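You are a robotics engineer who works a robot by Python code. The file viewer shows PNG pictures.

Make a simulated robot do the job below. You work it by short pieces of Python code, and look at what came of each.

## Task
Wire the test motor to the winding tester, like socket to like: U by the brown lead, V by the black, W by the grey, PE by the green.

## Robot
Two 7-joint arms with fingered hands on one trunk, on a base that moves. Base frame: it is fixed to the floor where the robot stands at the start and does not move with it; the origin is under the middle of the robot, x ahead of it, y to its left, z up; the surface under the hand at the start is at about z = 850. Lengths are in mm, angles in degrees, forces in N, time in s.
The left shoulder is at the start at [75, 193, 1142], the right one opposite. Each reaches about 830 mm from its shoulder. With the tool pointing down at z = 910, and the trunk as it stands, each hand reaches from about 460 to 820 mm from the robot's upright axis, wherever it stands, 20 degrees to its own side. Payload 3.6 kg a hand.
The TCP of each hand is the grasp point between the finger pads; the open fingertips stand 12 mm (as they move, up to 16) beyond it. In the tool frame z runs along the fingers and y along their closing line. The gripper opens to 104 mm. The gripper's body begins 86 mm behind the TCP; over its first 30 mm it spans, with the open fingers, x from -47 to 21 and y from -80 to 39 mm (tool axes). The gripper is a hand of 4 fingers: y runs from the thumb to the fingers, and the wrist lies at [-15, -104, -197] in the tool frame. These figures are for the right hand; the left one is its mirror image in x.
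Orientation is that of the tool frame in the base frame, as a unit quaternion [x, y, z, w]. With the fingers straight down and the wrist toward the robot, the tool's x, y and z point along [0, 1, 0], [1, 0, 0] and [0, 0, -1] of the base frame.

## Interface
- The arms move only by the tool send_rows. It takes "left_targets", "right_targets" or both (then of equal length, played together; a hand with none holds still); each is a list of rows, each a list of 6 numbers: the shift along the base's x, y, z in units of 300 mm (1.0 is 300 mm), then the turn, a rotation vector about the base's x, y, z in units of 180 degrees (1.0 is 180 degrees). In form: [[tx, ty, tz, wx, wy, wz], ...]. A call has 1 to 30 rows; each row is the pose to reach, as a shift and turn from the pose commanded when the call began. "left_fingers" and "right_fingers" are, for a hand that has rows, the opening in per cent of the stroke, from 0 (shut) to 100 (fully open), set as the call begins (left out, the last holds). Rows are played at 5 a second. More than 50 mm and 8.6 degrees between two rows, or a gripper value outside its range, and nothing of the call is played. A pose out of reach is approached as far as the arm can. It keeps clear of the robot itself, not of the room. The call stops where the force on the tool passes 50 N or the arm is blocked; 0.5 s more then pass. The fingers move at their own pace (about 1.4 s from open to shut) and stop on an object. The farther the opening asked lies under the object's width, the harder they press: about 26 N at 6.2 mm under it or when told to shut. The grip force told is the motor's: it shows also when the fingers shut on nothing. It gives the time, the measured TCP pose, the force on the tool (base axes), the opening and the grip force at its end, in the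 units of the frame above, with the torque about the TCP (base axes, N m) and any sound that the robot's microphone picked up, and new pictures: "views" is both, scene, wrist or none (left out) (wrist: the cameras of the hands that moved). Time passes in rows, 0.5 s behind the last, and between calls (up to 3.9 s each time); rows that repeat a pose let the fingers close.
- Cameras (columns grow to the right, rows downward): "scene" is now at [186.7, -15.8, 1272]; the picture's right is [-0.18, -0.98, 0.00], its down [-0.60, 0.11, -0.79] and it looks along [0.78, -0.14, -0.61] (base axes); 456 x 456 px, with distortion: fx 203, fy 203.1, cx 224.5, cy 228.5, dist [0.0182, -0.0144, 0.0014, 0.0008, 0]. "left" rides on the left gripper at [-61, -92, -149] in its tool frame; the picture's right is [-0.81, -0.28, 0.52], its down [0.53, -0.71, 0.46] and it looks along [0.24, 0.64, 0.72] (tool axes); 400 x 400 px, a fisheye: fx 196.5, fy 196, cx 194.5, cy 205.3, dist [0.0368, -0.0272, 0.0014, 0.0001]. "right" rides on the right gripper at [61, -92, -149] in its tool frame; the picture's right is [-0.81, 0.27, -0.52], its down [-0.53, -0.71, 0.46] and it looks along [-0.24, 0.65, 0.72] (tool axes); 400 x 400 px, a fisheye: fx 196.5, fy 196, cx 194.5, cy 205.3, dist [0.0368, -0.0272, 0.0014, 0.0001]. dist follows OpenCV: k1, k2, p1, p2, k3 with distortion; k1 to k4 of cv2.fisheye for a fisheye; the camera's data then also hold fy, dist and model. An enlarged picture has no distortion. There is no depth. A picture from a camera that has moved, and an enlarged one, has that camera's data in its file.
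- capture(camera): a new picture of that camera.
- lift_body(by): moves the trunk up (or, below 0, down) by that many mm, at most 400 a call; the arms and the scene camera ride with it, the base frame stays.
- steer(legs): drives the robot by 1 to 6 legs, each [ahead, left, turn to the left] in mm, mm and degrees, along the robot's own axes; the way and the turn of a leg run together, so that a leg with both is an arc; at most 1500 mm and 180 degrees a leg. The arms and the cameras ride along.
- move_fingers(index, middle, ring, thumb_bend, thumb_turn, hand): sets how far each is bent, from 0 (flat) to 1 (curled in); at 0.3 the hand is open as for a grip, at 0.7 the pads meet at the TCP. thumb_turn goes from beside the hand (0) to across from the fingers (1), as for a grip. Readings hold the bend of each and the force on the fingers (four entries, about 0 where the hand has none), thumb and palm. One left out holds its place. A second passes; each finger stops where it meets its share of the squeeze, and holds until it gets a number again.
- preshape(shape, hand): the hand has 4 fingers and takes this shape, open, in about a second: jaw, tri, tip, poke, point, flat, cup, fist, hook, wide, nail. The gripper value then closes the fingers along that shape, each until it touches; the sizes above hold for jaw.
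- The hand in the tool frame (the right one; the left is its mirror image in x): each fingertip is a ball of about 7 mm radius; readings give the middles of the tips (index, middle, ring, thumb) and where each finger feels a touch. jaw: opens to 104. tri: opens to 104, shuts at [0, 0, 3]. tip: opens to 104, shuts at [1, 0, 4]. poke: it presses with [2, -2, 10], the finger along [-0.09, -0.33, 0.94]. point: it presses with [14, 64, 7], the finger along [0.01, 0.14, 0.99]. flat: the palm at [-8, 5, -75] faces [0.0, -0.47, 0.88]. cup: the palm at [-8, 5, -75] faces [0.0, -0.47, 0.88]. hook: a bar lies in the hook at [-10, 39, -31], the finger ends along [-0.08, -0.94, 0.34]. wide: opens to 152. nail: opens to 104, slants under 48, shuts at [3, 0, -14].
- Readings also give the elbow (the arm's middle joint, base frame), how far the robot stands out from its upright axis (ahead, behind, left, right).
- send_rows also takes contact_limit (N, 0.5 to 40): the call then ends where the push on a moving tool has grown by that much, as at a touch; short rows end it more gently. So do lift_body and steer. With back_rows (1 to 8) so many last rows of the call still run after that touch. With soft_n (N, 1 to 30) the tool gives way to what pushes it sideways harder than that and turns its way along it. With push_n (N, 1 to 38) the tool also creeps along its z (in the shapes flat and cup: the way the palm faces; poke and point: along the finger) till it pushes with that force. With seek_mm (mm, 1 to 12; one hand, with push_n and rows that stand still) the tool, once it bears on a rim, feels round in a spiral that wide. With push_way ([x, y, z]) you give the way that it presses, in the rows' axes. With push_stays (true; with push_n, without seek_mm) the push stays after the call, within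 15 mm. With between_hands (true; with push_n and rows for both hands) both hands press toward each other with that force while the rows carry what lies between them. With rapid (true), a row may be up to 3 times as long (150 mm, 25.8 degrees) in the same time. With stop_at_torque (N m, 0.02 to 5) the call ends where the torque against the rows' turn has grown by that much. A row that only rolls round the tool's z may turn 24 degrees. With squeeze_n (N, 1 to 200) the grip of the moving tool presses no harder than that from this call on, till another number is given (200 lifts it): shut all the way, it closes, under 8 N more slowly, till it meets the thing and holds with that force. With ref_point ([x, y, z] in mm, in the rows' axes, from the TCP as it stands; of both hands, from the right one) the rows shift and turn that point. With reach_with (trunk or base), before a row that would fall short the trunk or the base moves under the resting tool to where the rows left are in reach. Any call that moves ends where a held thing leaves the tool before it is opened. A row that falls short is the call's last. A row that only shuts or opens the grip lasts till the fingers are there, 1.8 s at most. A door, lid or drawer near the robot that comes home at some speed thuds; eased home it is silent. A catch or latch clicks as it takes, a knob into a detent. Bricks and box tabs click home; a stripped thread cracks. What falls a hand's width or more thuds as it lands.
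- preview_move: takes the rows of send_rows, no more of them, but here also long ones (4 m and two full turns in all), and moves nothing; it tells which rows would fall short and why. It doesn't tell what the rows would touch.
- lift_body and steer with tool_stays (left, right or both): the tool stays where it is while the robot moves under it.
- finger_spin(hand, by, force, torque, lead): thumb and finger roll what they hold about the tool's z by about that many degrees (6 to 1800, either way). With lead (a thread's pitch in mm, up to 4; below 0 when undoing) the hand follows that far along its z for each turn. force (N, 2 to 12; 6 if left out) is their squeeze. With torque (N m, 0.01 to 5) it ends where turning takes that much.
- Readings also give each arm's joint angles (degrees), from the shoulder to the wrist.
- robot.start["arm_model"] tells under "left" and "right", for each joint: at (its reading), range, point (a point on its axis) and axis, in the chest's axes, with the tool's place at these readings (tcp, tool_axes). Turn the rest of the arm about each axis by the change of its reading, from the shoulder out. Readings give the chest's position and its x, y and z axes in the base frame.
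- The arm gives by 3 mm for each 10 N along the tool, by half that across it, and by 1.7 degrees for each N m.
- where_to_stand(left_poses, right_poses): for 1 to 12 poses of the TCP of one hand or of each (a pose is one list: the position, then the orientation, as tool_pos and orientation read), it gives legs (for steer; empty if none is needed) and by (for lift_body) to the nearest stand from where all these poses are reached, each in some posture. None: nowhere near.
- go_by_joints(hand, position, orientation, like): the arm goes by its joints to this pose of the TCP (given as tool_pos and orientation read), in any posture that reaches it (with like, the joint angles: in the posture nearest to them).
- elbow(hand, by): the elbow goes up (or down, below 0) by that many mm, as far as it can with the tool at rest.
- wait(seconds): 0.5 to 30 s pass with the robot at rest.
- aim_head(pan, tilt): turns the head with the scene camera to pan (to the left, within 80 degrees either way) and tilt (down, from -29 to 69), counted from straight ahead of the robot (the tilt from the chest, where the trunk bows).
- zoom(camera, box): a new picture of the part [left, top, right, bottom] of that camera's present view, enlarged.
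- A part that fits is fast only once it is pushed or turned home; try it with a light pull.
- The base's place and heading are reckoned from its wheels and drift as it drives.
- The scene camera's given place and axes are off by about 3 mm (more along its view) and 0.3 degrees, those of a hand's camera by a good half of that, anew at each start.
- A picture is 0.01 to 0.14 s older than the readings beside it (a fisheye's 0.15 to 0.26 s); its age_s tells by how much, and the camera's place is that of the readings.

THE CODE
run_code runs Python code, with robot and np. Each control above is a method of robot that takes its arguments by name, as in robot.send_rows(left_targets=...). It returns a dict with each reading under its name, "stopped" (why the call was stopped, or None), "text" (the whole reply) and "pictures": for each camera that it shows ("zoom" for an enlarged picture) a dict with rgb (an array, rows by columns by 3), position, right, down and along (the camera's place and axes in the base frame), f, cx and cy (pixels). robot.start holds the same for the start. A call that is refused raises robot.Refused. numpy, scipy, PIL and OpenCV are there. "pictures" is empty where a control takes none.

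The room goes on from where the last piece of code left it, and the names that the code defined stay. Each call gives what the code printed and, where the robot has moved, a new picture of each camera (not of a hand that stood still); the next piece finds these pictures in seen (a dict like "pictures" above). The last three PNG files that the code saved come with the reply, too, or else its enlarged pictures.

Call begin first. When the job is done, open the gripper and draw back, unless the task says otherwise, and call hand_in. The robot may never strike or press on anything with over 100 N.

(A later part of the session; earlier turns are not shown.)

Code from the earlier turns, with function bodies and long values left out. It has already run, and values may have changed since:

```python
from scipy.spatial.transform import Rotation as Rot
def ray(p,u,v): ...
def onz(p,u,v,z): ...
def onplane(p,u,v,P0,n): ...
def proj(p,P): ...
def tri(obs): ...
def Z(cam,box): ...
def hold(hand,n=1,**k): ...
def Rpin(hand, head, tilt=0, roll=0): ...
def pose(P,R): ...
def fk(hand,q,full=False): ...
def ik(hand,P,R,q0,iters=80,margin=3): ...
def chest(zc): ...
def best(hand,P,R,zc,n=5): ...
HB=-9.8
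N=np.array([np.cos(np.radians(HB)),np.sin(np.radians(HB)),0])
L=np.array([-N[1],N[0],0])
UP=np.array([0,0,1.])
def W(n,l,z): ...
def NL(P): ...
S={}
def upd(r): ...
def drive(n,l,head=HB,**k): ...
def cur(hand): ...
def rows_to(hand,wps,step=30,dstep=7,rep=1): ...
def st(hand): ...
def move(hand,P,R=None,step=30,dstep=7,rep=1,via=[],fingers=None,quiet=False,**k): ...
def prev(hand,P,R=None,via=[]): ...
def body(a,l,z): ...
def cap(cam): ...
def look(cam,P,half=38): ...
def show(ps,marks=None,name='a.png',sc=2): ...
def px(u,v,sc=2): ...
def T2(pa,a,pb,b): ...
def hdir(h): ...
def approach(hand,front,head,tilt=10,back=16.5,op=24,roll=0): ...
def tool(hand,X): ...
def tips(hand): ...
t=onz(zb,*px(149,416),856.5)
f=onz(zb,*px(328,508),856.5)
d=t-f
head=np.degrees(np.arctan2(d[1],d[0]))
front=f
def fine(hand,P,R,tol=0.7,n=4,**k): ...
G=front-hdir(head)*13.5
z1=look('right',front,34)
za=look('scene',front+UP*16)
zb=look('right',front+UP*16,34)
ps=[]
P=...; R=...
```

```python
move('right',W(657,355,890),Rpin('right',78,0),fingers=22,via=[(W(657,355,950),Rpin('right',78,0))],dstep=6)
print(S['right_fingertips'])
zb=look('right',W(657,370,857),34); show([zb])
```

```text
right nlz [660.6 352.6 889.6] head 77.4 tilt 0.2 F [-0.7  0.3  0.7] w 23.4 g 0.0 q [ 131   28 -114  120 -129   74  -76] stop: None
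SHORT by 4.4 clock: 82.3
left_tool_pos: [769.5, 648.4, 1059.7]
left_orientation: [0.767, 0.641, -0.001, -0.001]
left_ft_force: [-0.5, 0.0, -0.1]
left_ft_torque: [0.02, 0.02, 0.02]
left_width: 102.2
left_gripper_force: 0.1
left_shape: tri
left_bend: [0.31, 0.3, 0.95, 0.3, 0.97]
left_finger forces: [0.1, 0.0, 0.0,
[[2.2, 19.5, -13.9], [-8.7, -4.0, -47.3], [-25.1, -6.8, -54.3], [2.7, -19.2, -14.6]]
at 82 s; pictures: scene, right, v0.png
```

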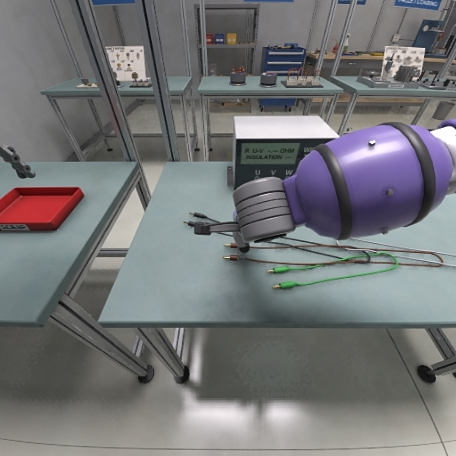

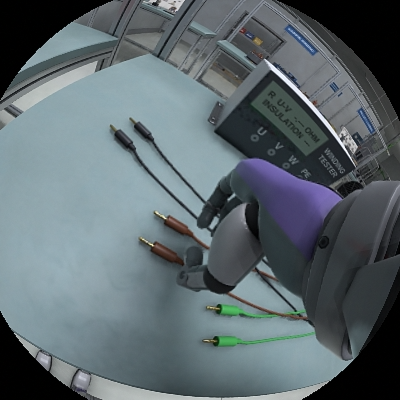

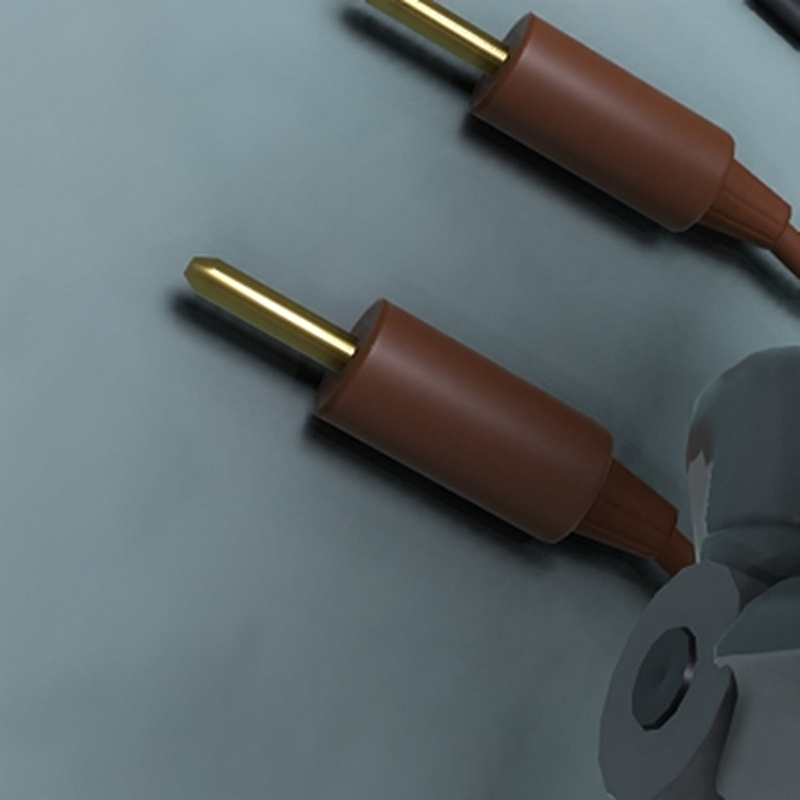

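```python
def plugpose(p,tip,front,rear=None,z=856.5):
    t=onz(p,*px(*tip),z); f=onz(p,*px(*front),z); r_=f if rear is None else onz(p,*px(*rear),z)
    d=t-r_; h=np.degrees(np.arctan2(d[1],d[0])); print('front',NL(f),'head %.1f'%h,'pin %.1f'%np.linalg.norm(t-f),'barrel %.1f'%np.linalg.norm(f-r_)); return f,h
front,head=plugpose(zb,(184,272),(351,357),(583,489))
G=front-hdir(head)*17; R=Rpin('right',head,0,0); G[2]=862
fine('right',G,R,tol=1)
G[2]=848; fine('right',G,R,step=5,contact_limit=4)
r=upd(hold('right',8,push_n=3)); st('right'); print([NL(t) for t in tips('right')],S['right_finger forces'])
z0=look('right',front,34)
r=upd(hold('right',8,push_n=3,right_fingers=0,squeeze_n=5)); st('right'); print([NL(t) for t in tips('right')],S['right_fingertips'],S['right_finger forces'])
z1=look('right',front,34)
P,R=cur('right'); move('right',P+UP*16,None,step=8); print(S['right_fingertips'],S['right_finger forces'])
zb=look('right',front+UP*16,34); show([z0,z1,zb])
```

```text
front [655.3 377.6 856.5] head 78.0 pin 17.5 barrel 26.3
right nlz [654.6 360.1 860.7] head 78.1 tilt 0.1 F [-0.2  0.5  1.4] w 23.4 g 0.0 q [ 129   26 -117  119 -133   74  -72] stop: None
right nlz [652.8 361.5 848.1] head 78.2 tilt 0.0 F [ 0.7 -0.6  0.5] w 24.1 g 0.0 q [ 127   25 -118  119 -135   73  -71] stop: None
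right nlz [652.8 361.5 843.2] head 78.2 tilt -0.1 F [-0.1  0.2  2.8] w 23.9 g 0.2 q [ 126   25 -118  118 -136   73  -71] stop: None
[array([671. , 363.1, 856.7]), array([648.3, 353. , 890.5]), array([644.9, 336.7, 897.5]), array([631.9, 365.9, 858. ])] [2.2, 0.0, 0.0, 0.1, 0.0, 0.0]
right nlz [652.9 361.4 843.5] head 78.2 tilt -0.1 F [0.6 0.8 3. ] w 8.3 g 4.9 q [ 126   25 -118  118 -136   73  -71] stop: None
[array([663.4, 365.3, 857.4]), array([649.4, 352.8, 898.9]), array([646.2, 336.4, 906.4]), array([639.2, 364.7, 858.9])] [[4.2, 10.4, -13.9], [-8.8, -3.0, -55.4], [-25.3, -5.6, -62.9], [2.8, -13.8, -15.5]] [6.0, 0.0, 0.0, 0.1, 4.4, 0.0]
right nlz [652.8 358.2 857.7] head 78.2 tilt 0.0 F [-0.2 -0.   0.5] w 8.2 g 4.3 q [ 128   26 -117  120 -134   74  -72] stop: None
[[4.2, 10.4, -13.9], [-9.3, -3.5, -56.9], [-24.7, -5.7, -63.3], [2.8, -13.8, -15.5]] [3.7, 0.1, 0.0, 0.0, 3.5, 0.1]
at 93 s; pictures: scene, right, v0.png, v1.png, v2.png
```

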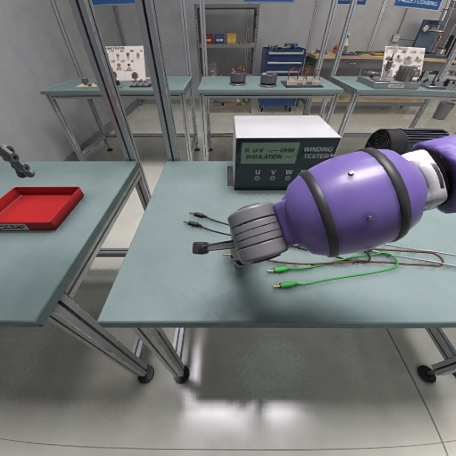

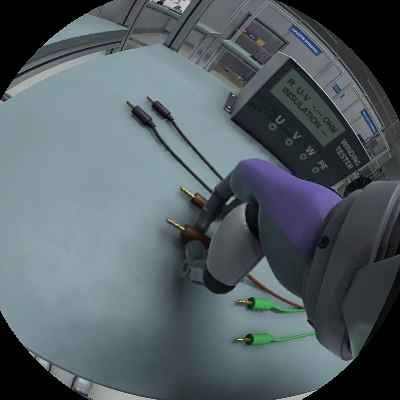

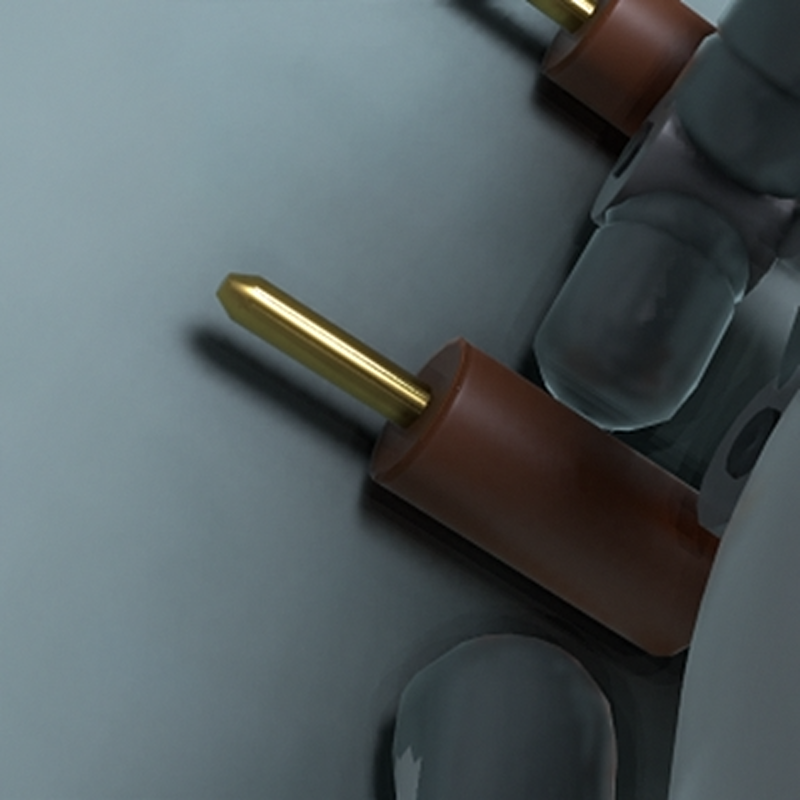

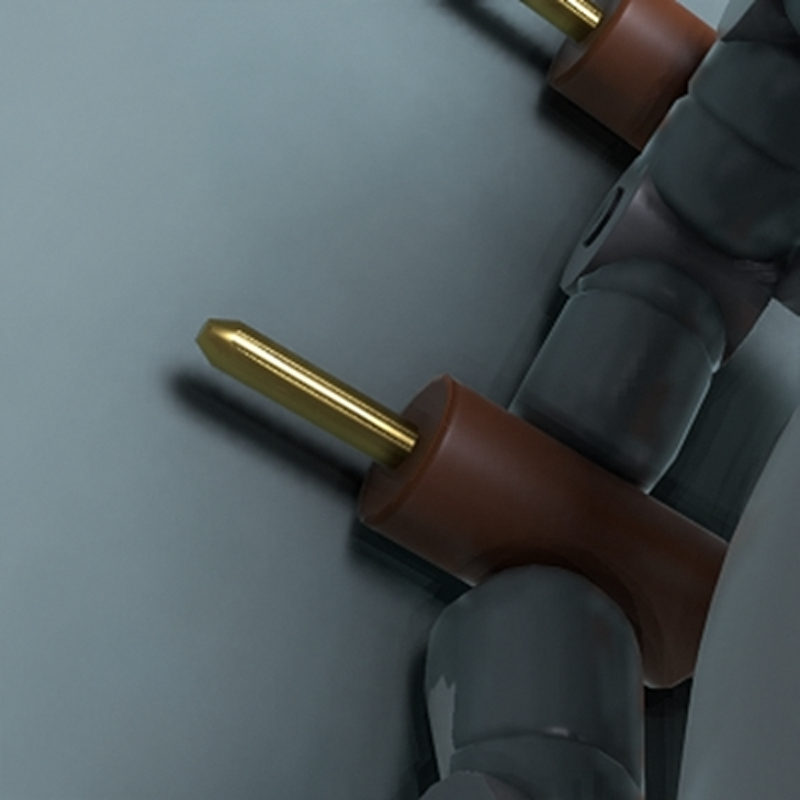

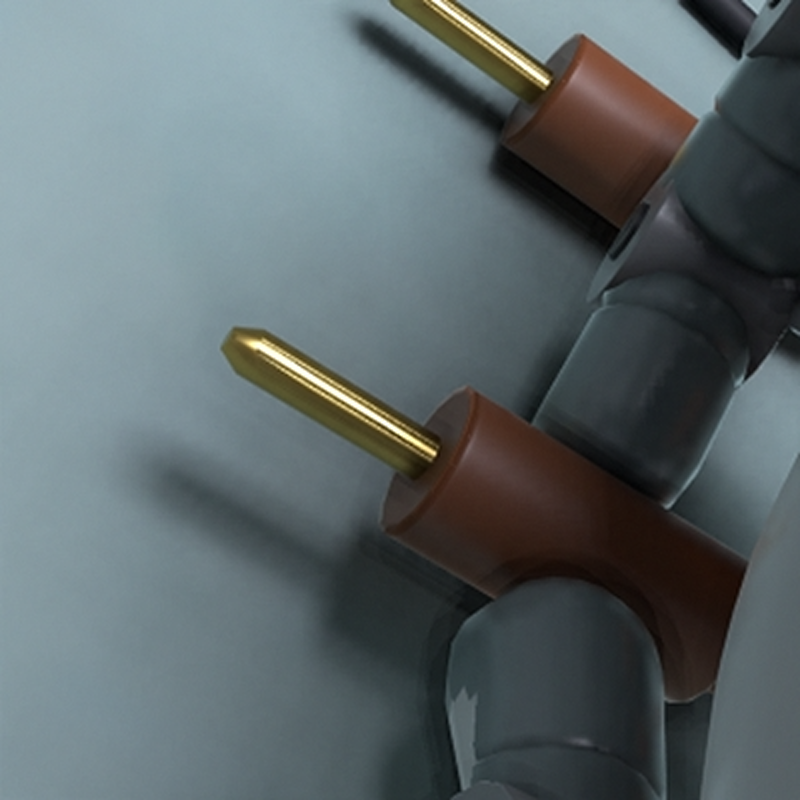

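```python
def grip(hand): print('w',S[hand+'_width'],'g',S[hand+'_gripper_force'],S[hand+'_fingertips'][0],S[hand+'_fingertips'][3],S[hand+'_finger forces'],S['stopped'])
def lookin(hand,half=34):
    P,R=cur(hand); return look(hand,P+R@np.array([15 if hand=='right' else -15,0,-14]),half)
r=upd(hold('right',10,right_fingers=0,squeeze_n=12)); grip('right')
z0=lookin('right')
r=upd(robot.wait(seconds=4)); grip('right')
P,R=cur('right'); move('right',P+UP*50-L*30,None,step=8); grip('right')
z1=lookin('right'); P,R=cur('right'); za=look('scene',P+UP*14)
show([z0,z1,za])
```

```text
w 6.7 g 11.6 [4.9, 8.6, -14.3] [2.4, -13.2, -14.6] [10.6, 0.1, 0.1, 0.0, 10.4, 0.1] None
w 6.6 g 11.9 [4.9, 8.6, -14.3] [2.9, -12.6, -15.2] [10.3, 0.1, 0.0, 0.1, 10.3, 0.0] None
right nlz [653.  330.  907.6] head 78.2 tilt 0.0 F [0.6 0.4 0.1] w 6.6 g 11.6 q [ 134   33 -114  124 -128   74  -78] stop: None
w 6.6 g 11.6 [4.9, 8.6, -14.3] [2.9, -12.6, -15.2] [10.3, 0.0, 0.1, 0.0, 10.1, 0.0] None
at 101 s; pictures: scene, right, v0.png, v1.png, v2.png
```

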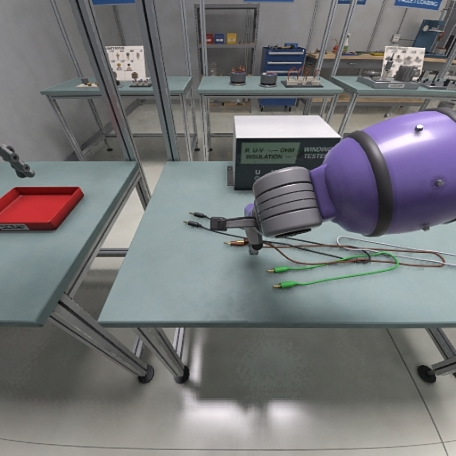

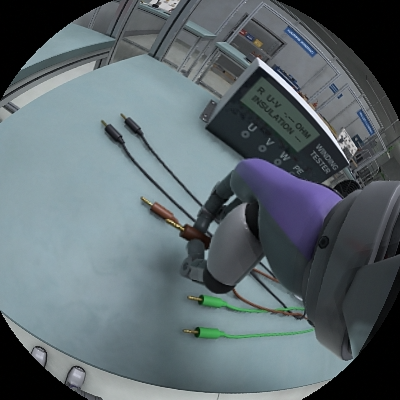

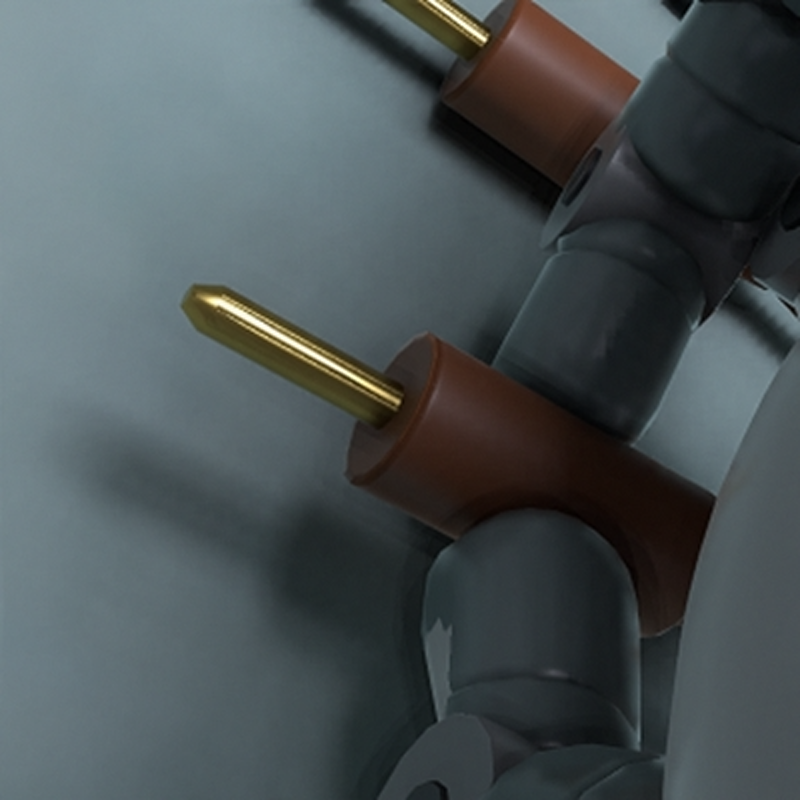

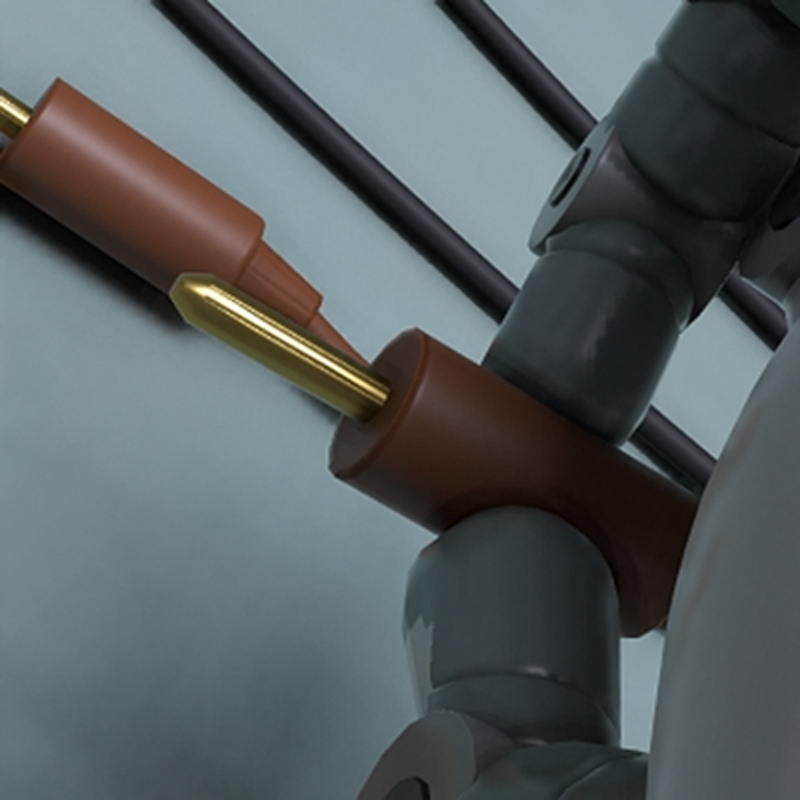

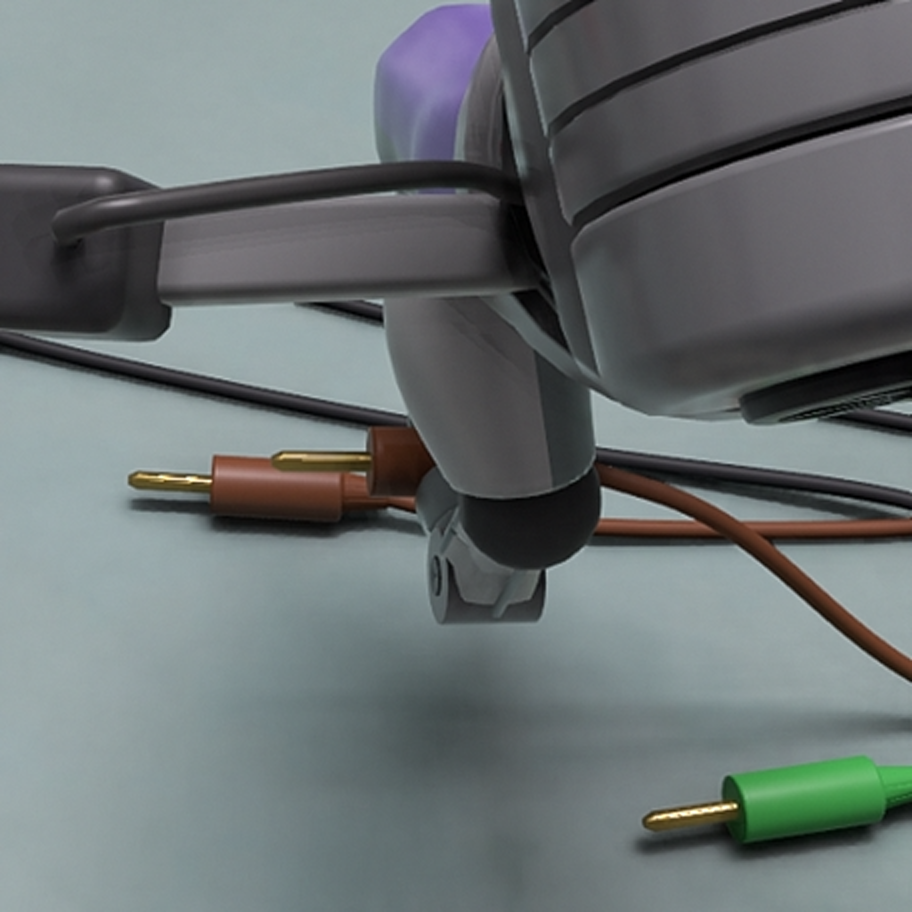

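```python
move('right',W(740,230,950),Rpin('right',HB,0,15),step=15,dstep=5); grip('right')
r=drive(170,130); grip('right'); p1=r['pictures']['scene']
z0=lookin('right')
show([p1,z0])
```

```text
right nlz [739.8 231.7 952.5] head -9.8 tilt -0.2 F [ 0.4 -0.1  0.2] w 6.6 g 11.9 q [ 133   28 -104   82  -91  100  -39] stop: None
w 6.6 g 11.9 [4.9, 8.6, -14.3] [3.4, -13.6, -14.2] [11.1, 0.1, 0.0, 0.1, 10.9, 0.1] None
drive -> [173.4 132.1] -9.6 None
w 6.5 g 12.1 [4.8, 9.7, -14.4] [2.7, -13.0, -14.7] [11.1, 0.1, 0.0, 0.0, 10.7, 0.0] None
at 108 s; pictures: scene, right, left, v0.png, v1.png
```

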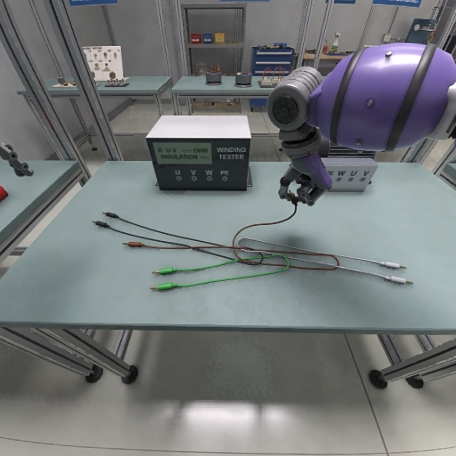

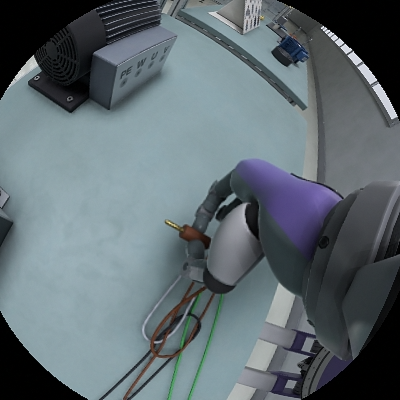

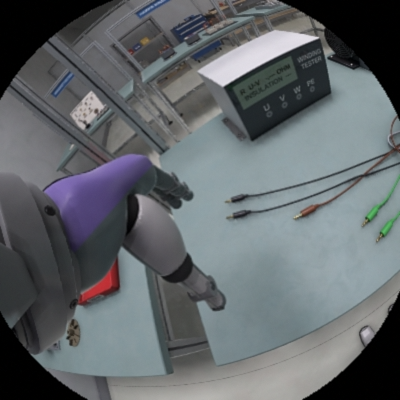

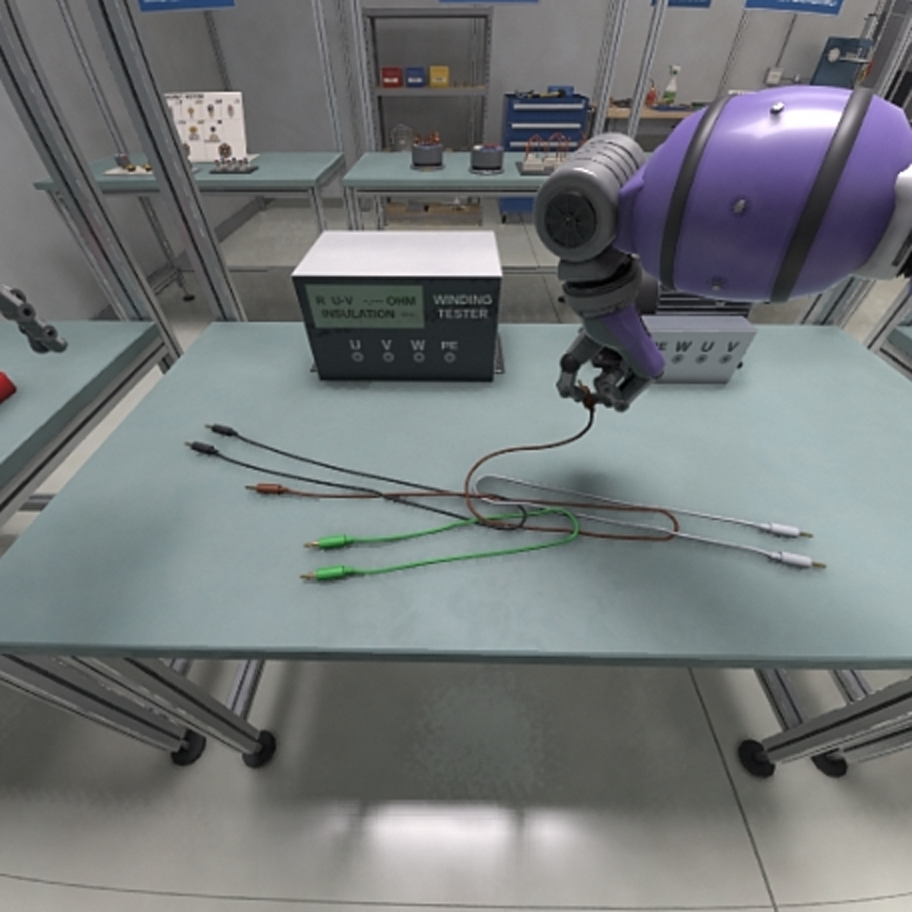

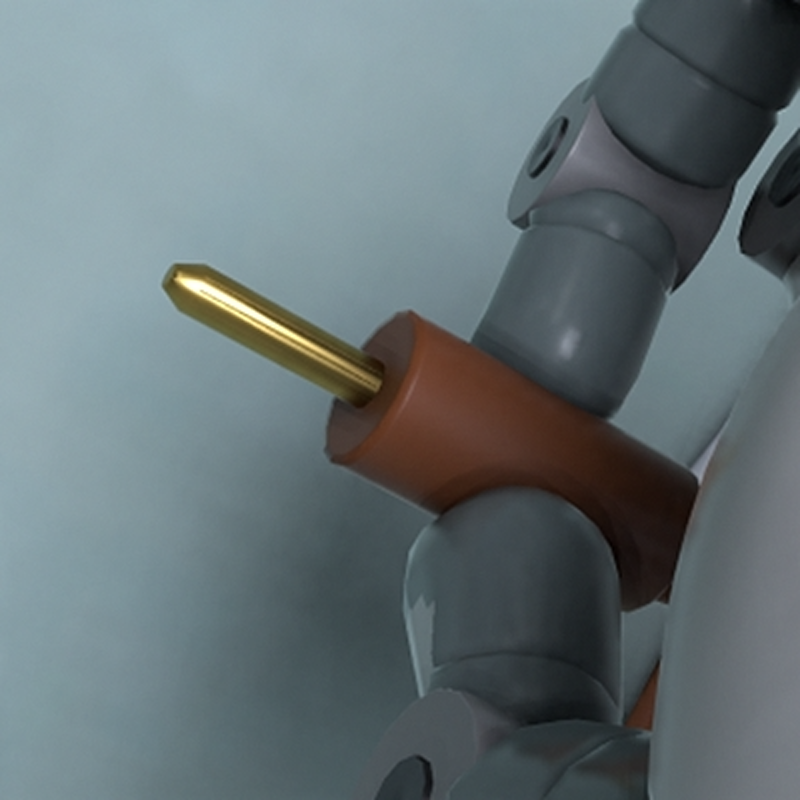

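```python
r=drive(230,0); grip('right'); st('right')
r=drive(295,-100); grip('right'); st('right')
r=upd(robot.aim_head(pan=-10,tilt=45)); p1=r['pictures']['scene']
z0=lookin('right'); zs=look('scene',W(960,-255,900),45)
show([p1,z0,zs])
```

```text
drive -> [223.9   6.9] -9.6 None
w 6.5 g 12.0 [4.8, 9.7, -14.4] [2.7, -13.0, -14.7] [11.1, 0.0, 0.0, 0.1, 10.8, 0.0] None
right nlz [ 798.2 -146.4  952.4] head -9.2 tilt -0.1 F [ 0.3 -0.6 -0.6] w 6.5 g 12.0 q [ 133   28 -104   82  -91  100  -39] stop: None
drive -> [295.7 -92.9] -9.2 None
w 6.5 g 12.0 [4.8, 9.7, -14.4] [4.9, -13.8, -13.8] [10.9, 0.0, 0.0, 0.0, 10.6, 0.0] None
right nlz [ 869.1 -250.7  951. ] head -9.4 tilt -0.1 F [ 0.7 -0.4 -0.1] w 6.5 g 12.0 q [ 133   28 -104   82  -91  100  -39] stop: None
at 113 s; pictures: scene, right, left, v0.png, v1.png, v2.png
```

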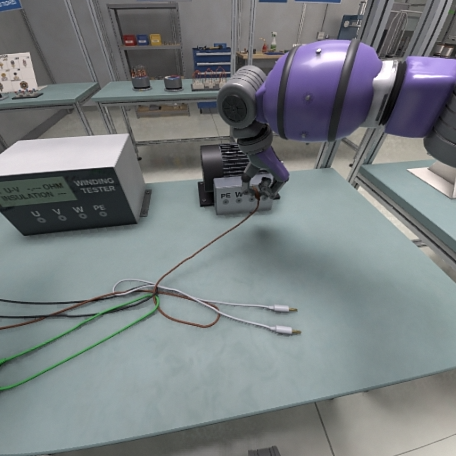

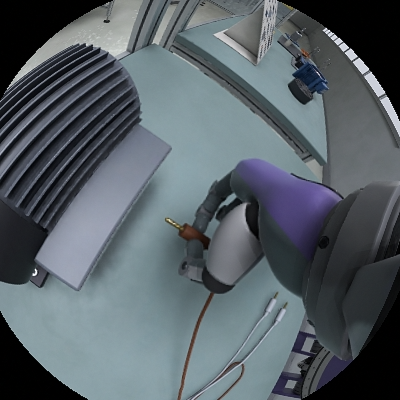

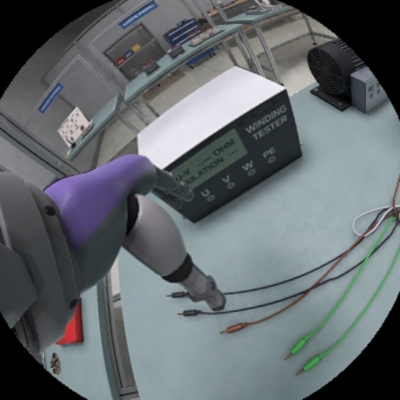

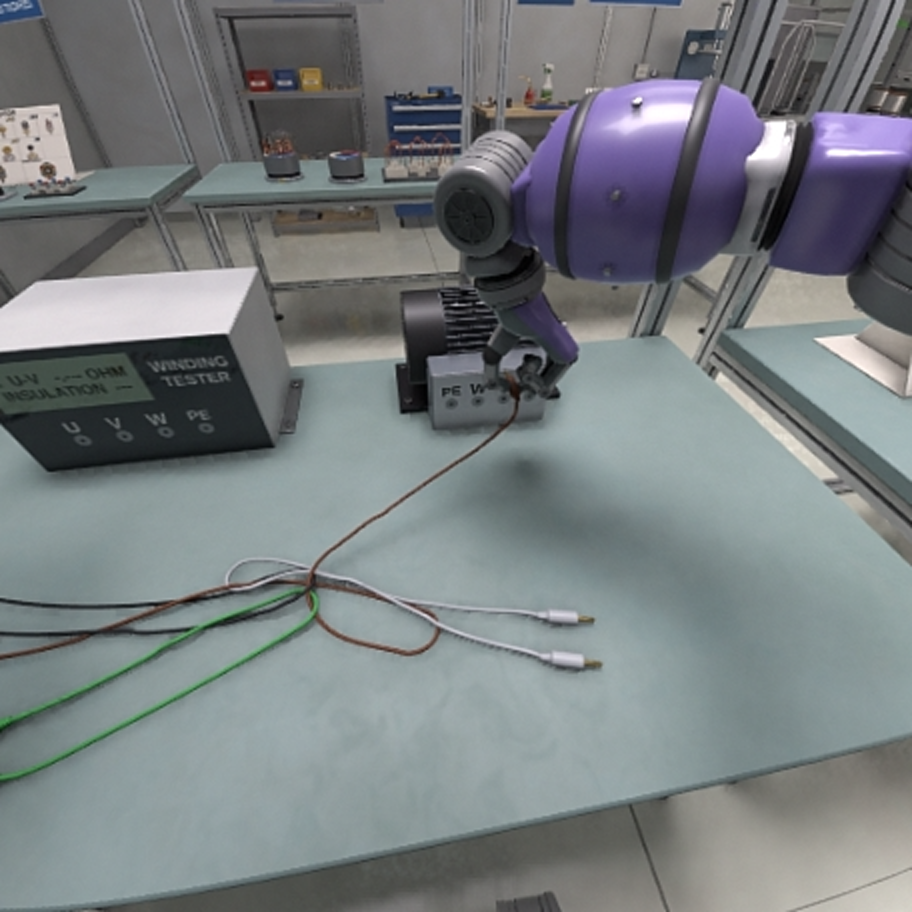

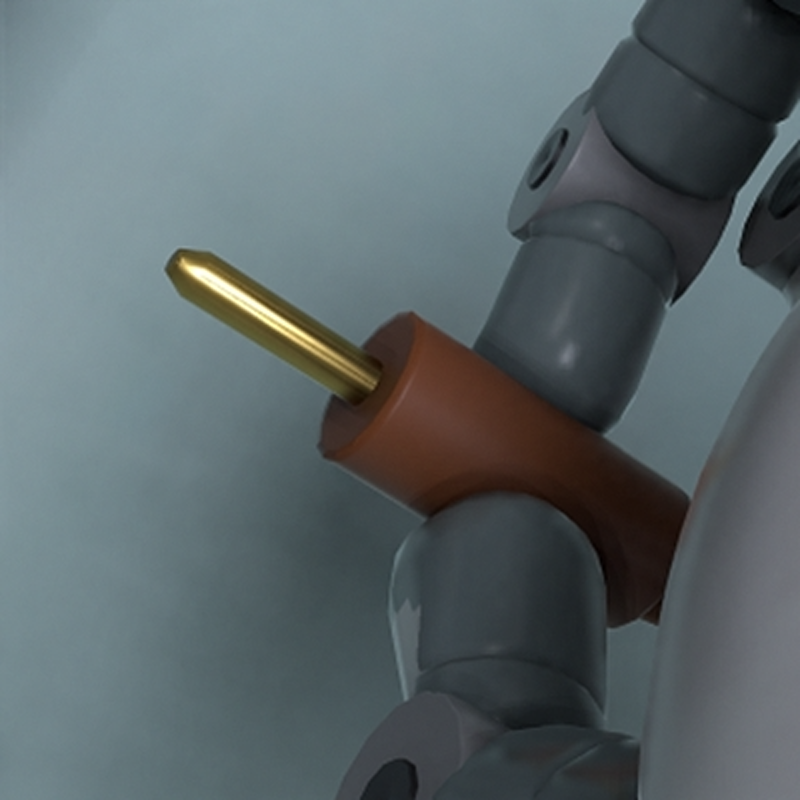

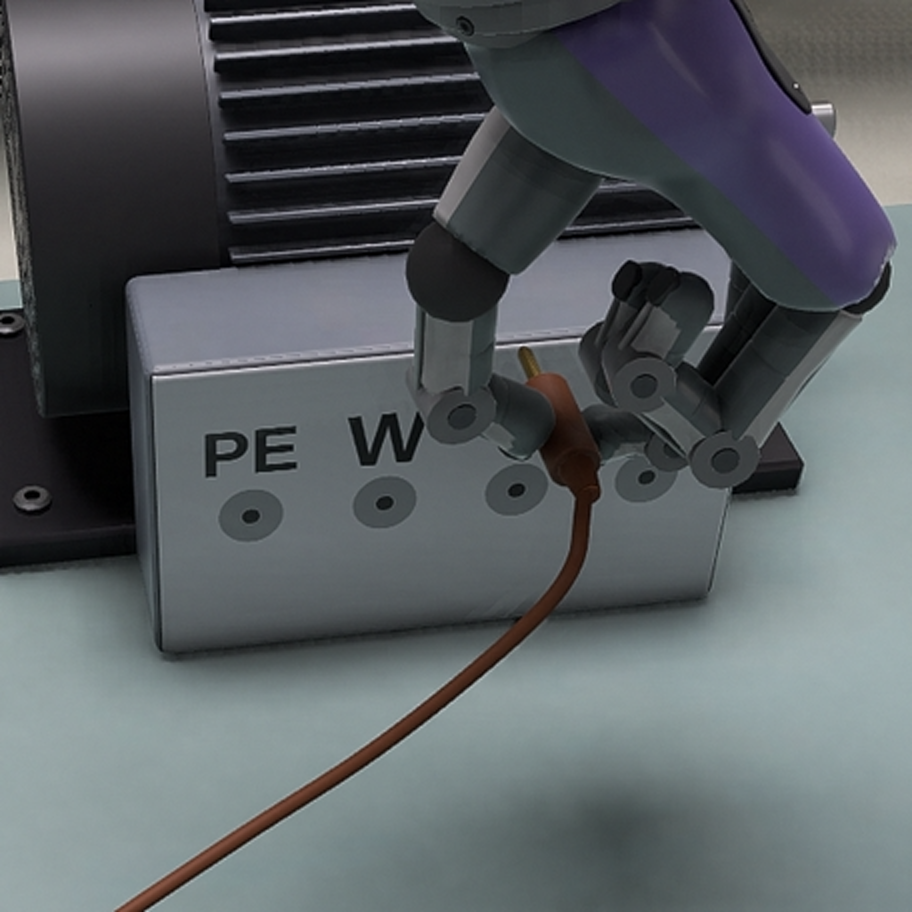

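```python
for nm,a,b in [('tip',(523,348),(168,262)),('front',(543,388),(368,386)),('rear',(577,466),(655,562))]:
    X,e=T2(zs,a,z0,b); print(nm,NL(X),e,tool('right',X))
print('bottom',NL(onz(zs,*px(162,653),850)),NL(onz(zs,*px(709,597),850)))
w1=Z('right',[50,225,120,295]); w2=Z('right',[115,130,185,200]); show([w1,w2])
print(NL(w1['position']),NL(zs['position']))
```

```text
tip [ 906.  -252.5  970.7] [1.7, 1.7] [ 36.7  -3.3 -19.5]
front [ 888.5 -252.8  970.2] [1.8, 1.8] [ 19.3  -2.9 -19. ]
rear [ 860.5 -253.9  966.7] [1.5, 1.5] [ -8.7  -1.1 -15.9]
bottom [ 942.7 -163.8  850. ] [ 940.  -335.3  850. ]
[ 931.2 -201.2 1119.2] [ 477.6 -107.6 1261.6]
at 113 s; pictures: v0.png, v1.png
```

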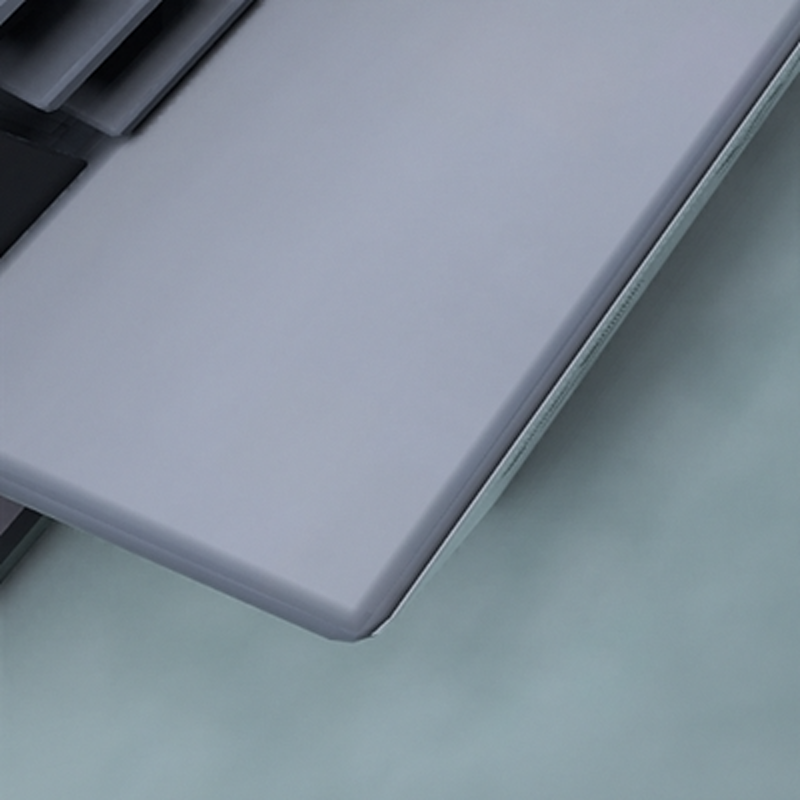

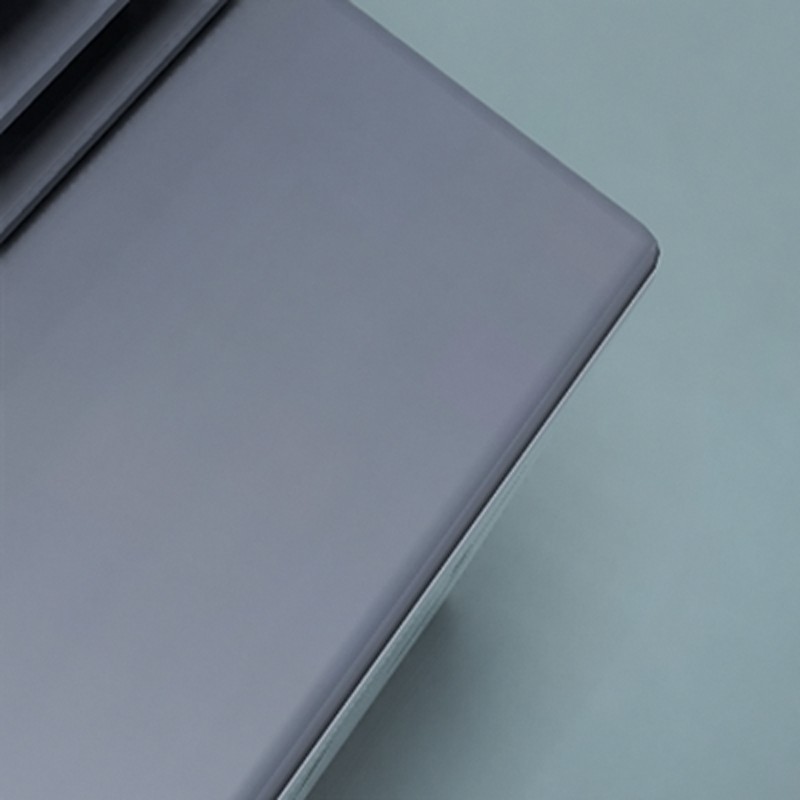

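```python
A,e=T2(zs,(153,375),w1,(377,636)); print(NL(A),e)
B=onz(w2,*px(656,266),A[2]); print(NL(B))
d=A-B; ph=np.degrees(np.arctan2(d[1],d[0]))-90; print('panel heading',ph)
nrm=hdir(ph)
for nm,uv in [('PE',(251,516)),('W',(385,503)),('U',(516,490)),('V',(646,477))]:
    X=onplane(zs,*px(*uv),A,nrm); print(nm,NL(X))
    if nm=='U': H=X
print('bottom',NL(onplane(zs,*px(162,653),A,nrm)),NL(onplane(zs,*px(709,597),A,nrm)))
```

```text
[ 936.3 -164.5  952.9] [1.3, 1.3]
[ 933.7 -323.   952.9]
panel heading -10.75203458076355
PE [ 935.9 -189.6  903.6]
W [ 935.2 -228.3  903.7]
U [ 934.6 -266.6  903.9]
V [ 934.  -305.2  904.1]
bottom [ 936.3 -163.   855.7] [ 933.5 -332.1  855.8]
at 113 s; pictures: none, as the robot has not moved
```

```python
def Rdown(yaw): return Rot.from_rotvec([0,0,np.radians(yaw)]).as_matrix()@np.array([[0,1,0],[1,0,0],[0,0,-1.]])
tipT=tool('right',T2(zs,(523,348),z0,(168,262))[0])
R=Rpin('right',ph,-2,15)
G=H-nrm*15-R@tipT
move('right',G,R,step=10,contact_limit=4); grip('right')
move('left',W(840,0,950),Rdown(HB-60),via=[(W(790,100,1040),Rdown(HB-40))],fingers=10,dstep=6)
P,R=cur('right'); tp=P+R@tipT
zs=look('scene',tp); zw=lookin('right'); zl=look('left',tp-nrm*10,34); show([zs,zw,zl])
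```

```text
right nlz [ 883.  -264.5  885. ] head -10.3 tilt -2.0 F [-1.1  0.4  0. ] w 6.2 g 12.0 q [ 126   27 -107   75  -95   95  -42] stop: None
w 6.2 g 12.0 [4.8, 9.7, -14.4] [4.9, -13.8, -13.8] [10.7, 0.1, 0.1, 0.0, 10.4, 0.0] None
left nlz [838.9  -0.9 951.2] head -159.7 tilt -0.0 F [ 0.3 -0.1 -0.9] w 9.4 g 0.0 q [ 86  34 -39 100  72 -85 -12] stop: None
at 120 s; pictures: scene, right, left, v0.png, v1.png, v2.png
```

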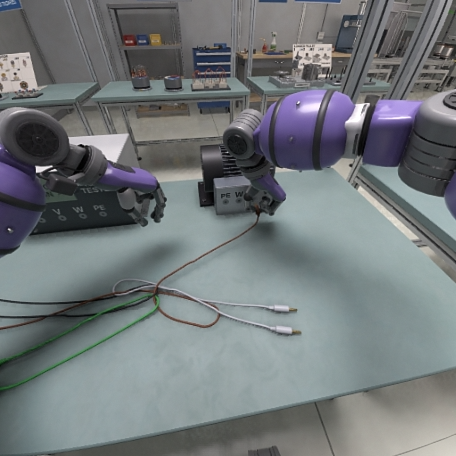

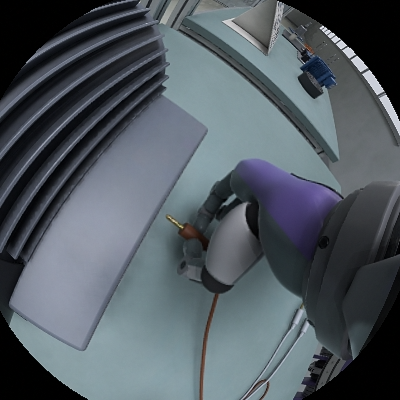

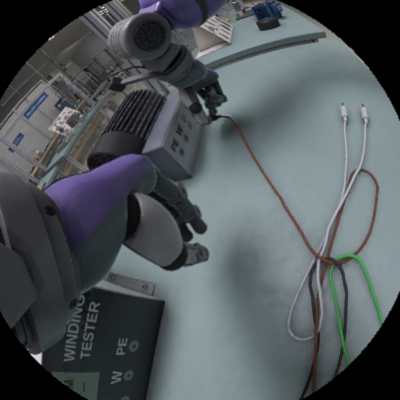

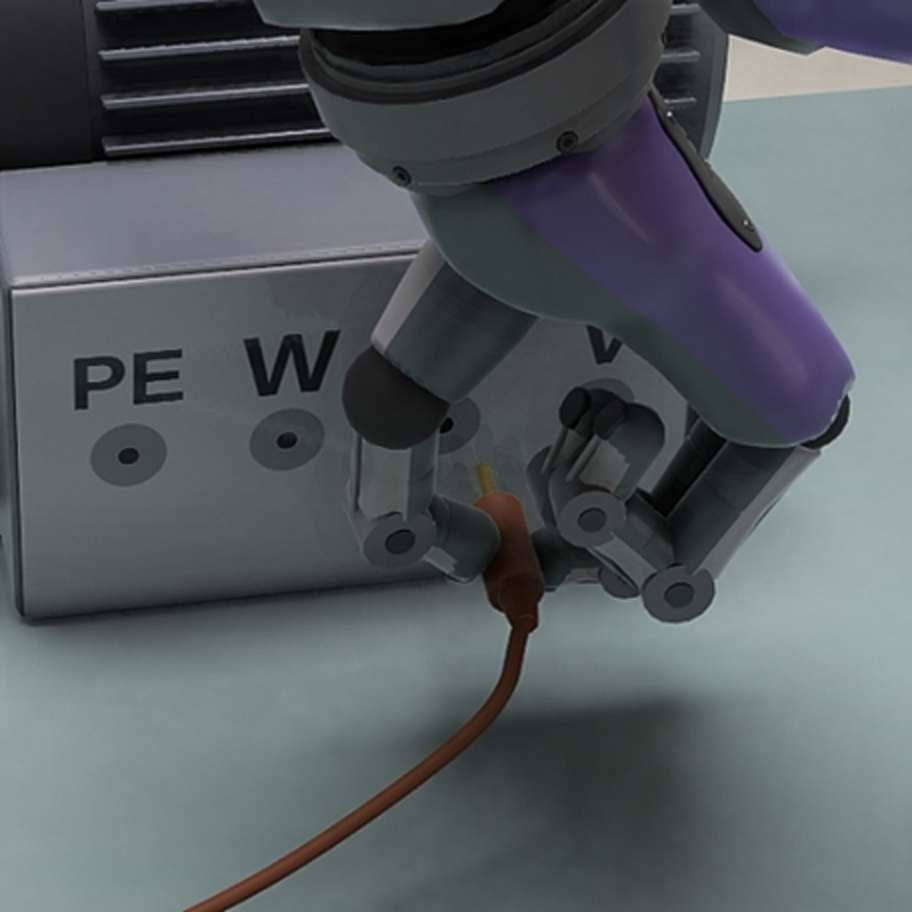

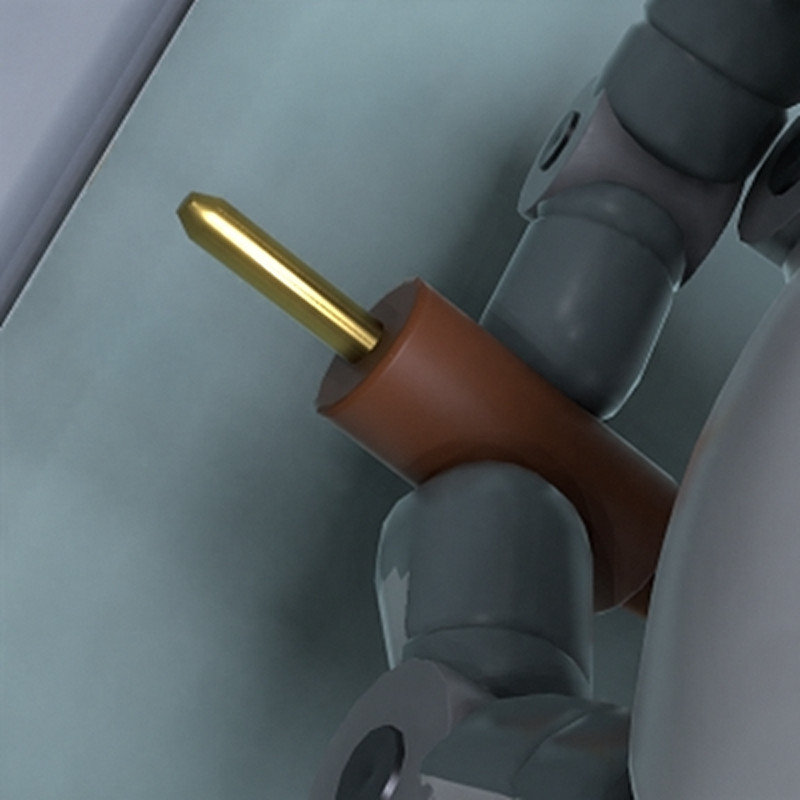

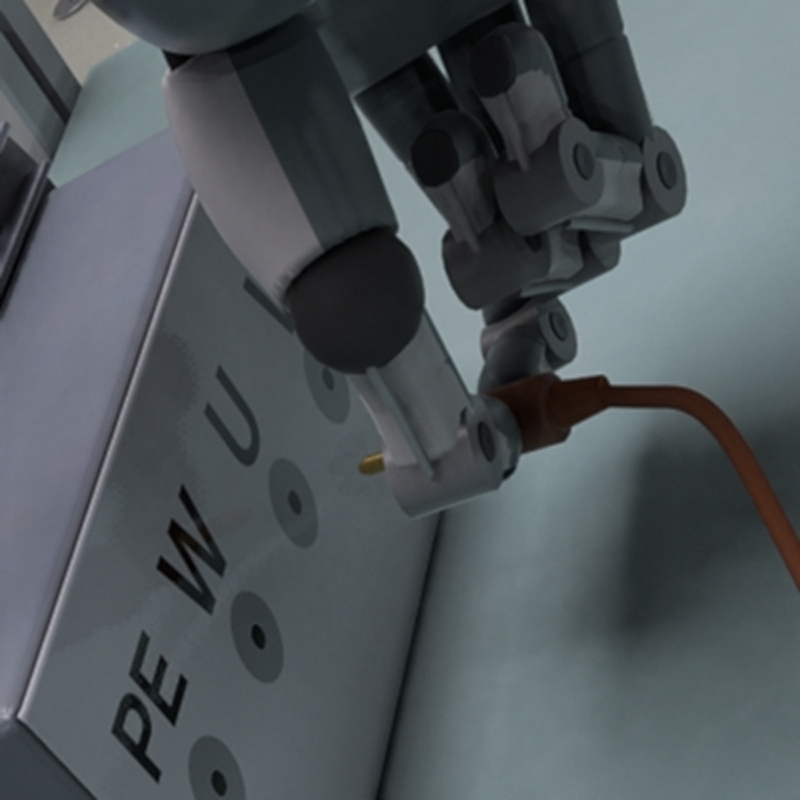

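```python
def TT(*obs): return tri([(p,*px(*uv)) for p,uv in obs])
for nm,o in [('tip s+l',[(zs,(482,463)),(zl,(360,467))]),('tip s+w',[(zs,(482,463)),(zw,(182,207))]),('tip l+w',[(zl,(360,467)),(zw,(182,207))]),
             ('rel s+l',[(zs,(524,619)),(zl,(607,393))]),('rear s+l',[(zs,(516,590)),(zl,(553,409))]),
             ('U',[(zs,(446,425)),(zl,(294,503))]),('W',[(zs,(287,440)),(zl,(258,637))]),('PE',[(zs,(128,455)),(zl,(218,782))])]:
    X,e=TT(*o); print(nm,NL(X),e)
```

```text
tip s+l [ 926.6 -275.   896.1] [1.0, 1.0]
tip s+w [ 920.8 -271.3  901.5] [1.6, 1.6]
tip l+w [ 921.6 -269.3  899.7] [1.2, 1.2]
rel s+l [ 870.2 -268.8  895.3] [1.2, 1.2]
rear s+l [ 881.6 -270.5  894.8] [0.7, 0.7]
U [ 941.4 -269.9  897.2] [0.9, 0.9]
W [ 940.6 -229.7  898.4] [0.9, 0.9]
PE [ 940.1 -190.2  899.5] [0.8, 0.8]
at 120 s; pictures: none, as the robot has not moved
```

```python
def adjust(hand,pt,shift,dyaw=0,dpitch=0,droll=0,**k):
    # move point pt (base) by shift (n,l,z) while turning about it
    P,R=cur(hand)
    Q=Rot.from_rotvec(UP*np.radians(dyaw)).as_matrix()@Rot.from_rotvec(-L*np.radians(dpitch)).as_matrix()@Rot.from_rotvec(N*np.radians(droll)).as_matrix()
    G=np.array(pt)+W(*shift)+Q@(P-np.array(pt))
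    return G,Q@R
def views(hand,tp,other=True):
    o='left' if hand=='right' else 'right'
    ps=[look('scene',tp),lookin(hand)]+([look(o,tp-N*10,34)] if other else [])
    show(ps); return ps
tp=W(922,-271,899)
G,R=adjust('right',tp,(9,5.1,1.1),dyaw=6.5)
upd(hold('right',5,right_fingers=0,squeeze_n=17)); grip('right')
fine('right',G,R,step=4,dstep=2,contact_limit=3,n=2); grip('right')
zs,zw,zl=views('right',tp)
```

```text
w 6.0 g 17.1 [3.9, 9.2, -13.6] [3.1, -13.0, -15.3] [16.2, 0.1, 0.0, 0.0, 15.6, 0.0] None
right nlz [ 892.4 -265.2  885.7] head -4.1 tilt -1.7 F [-0.7  1.   0.2] w 6.0 g 17.3 q [ 126   26 -107   74  -97   93  -48] stop: None
w 6.0 g 17.3 [3.9, 9.2, -13.6] [3.1, -13.0, -15.3] [16.0, 0.0, 0.0, 0.0, 15.6, 0.0] None
at 123 s; pictures: scene, right, v0.png, v1.png, v2.png
```

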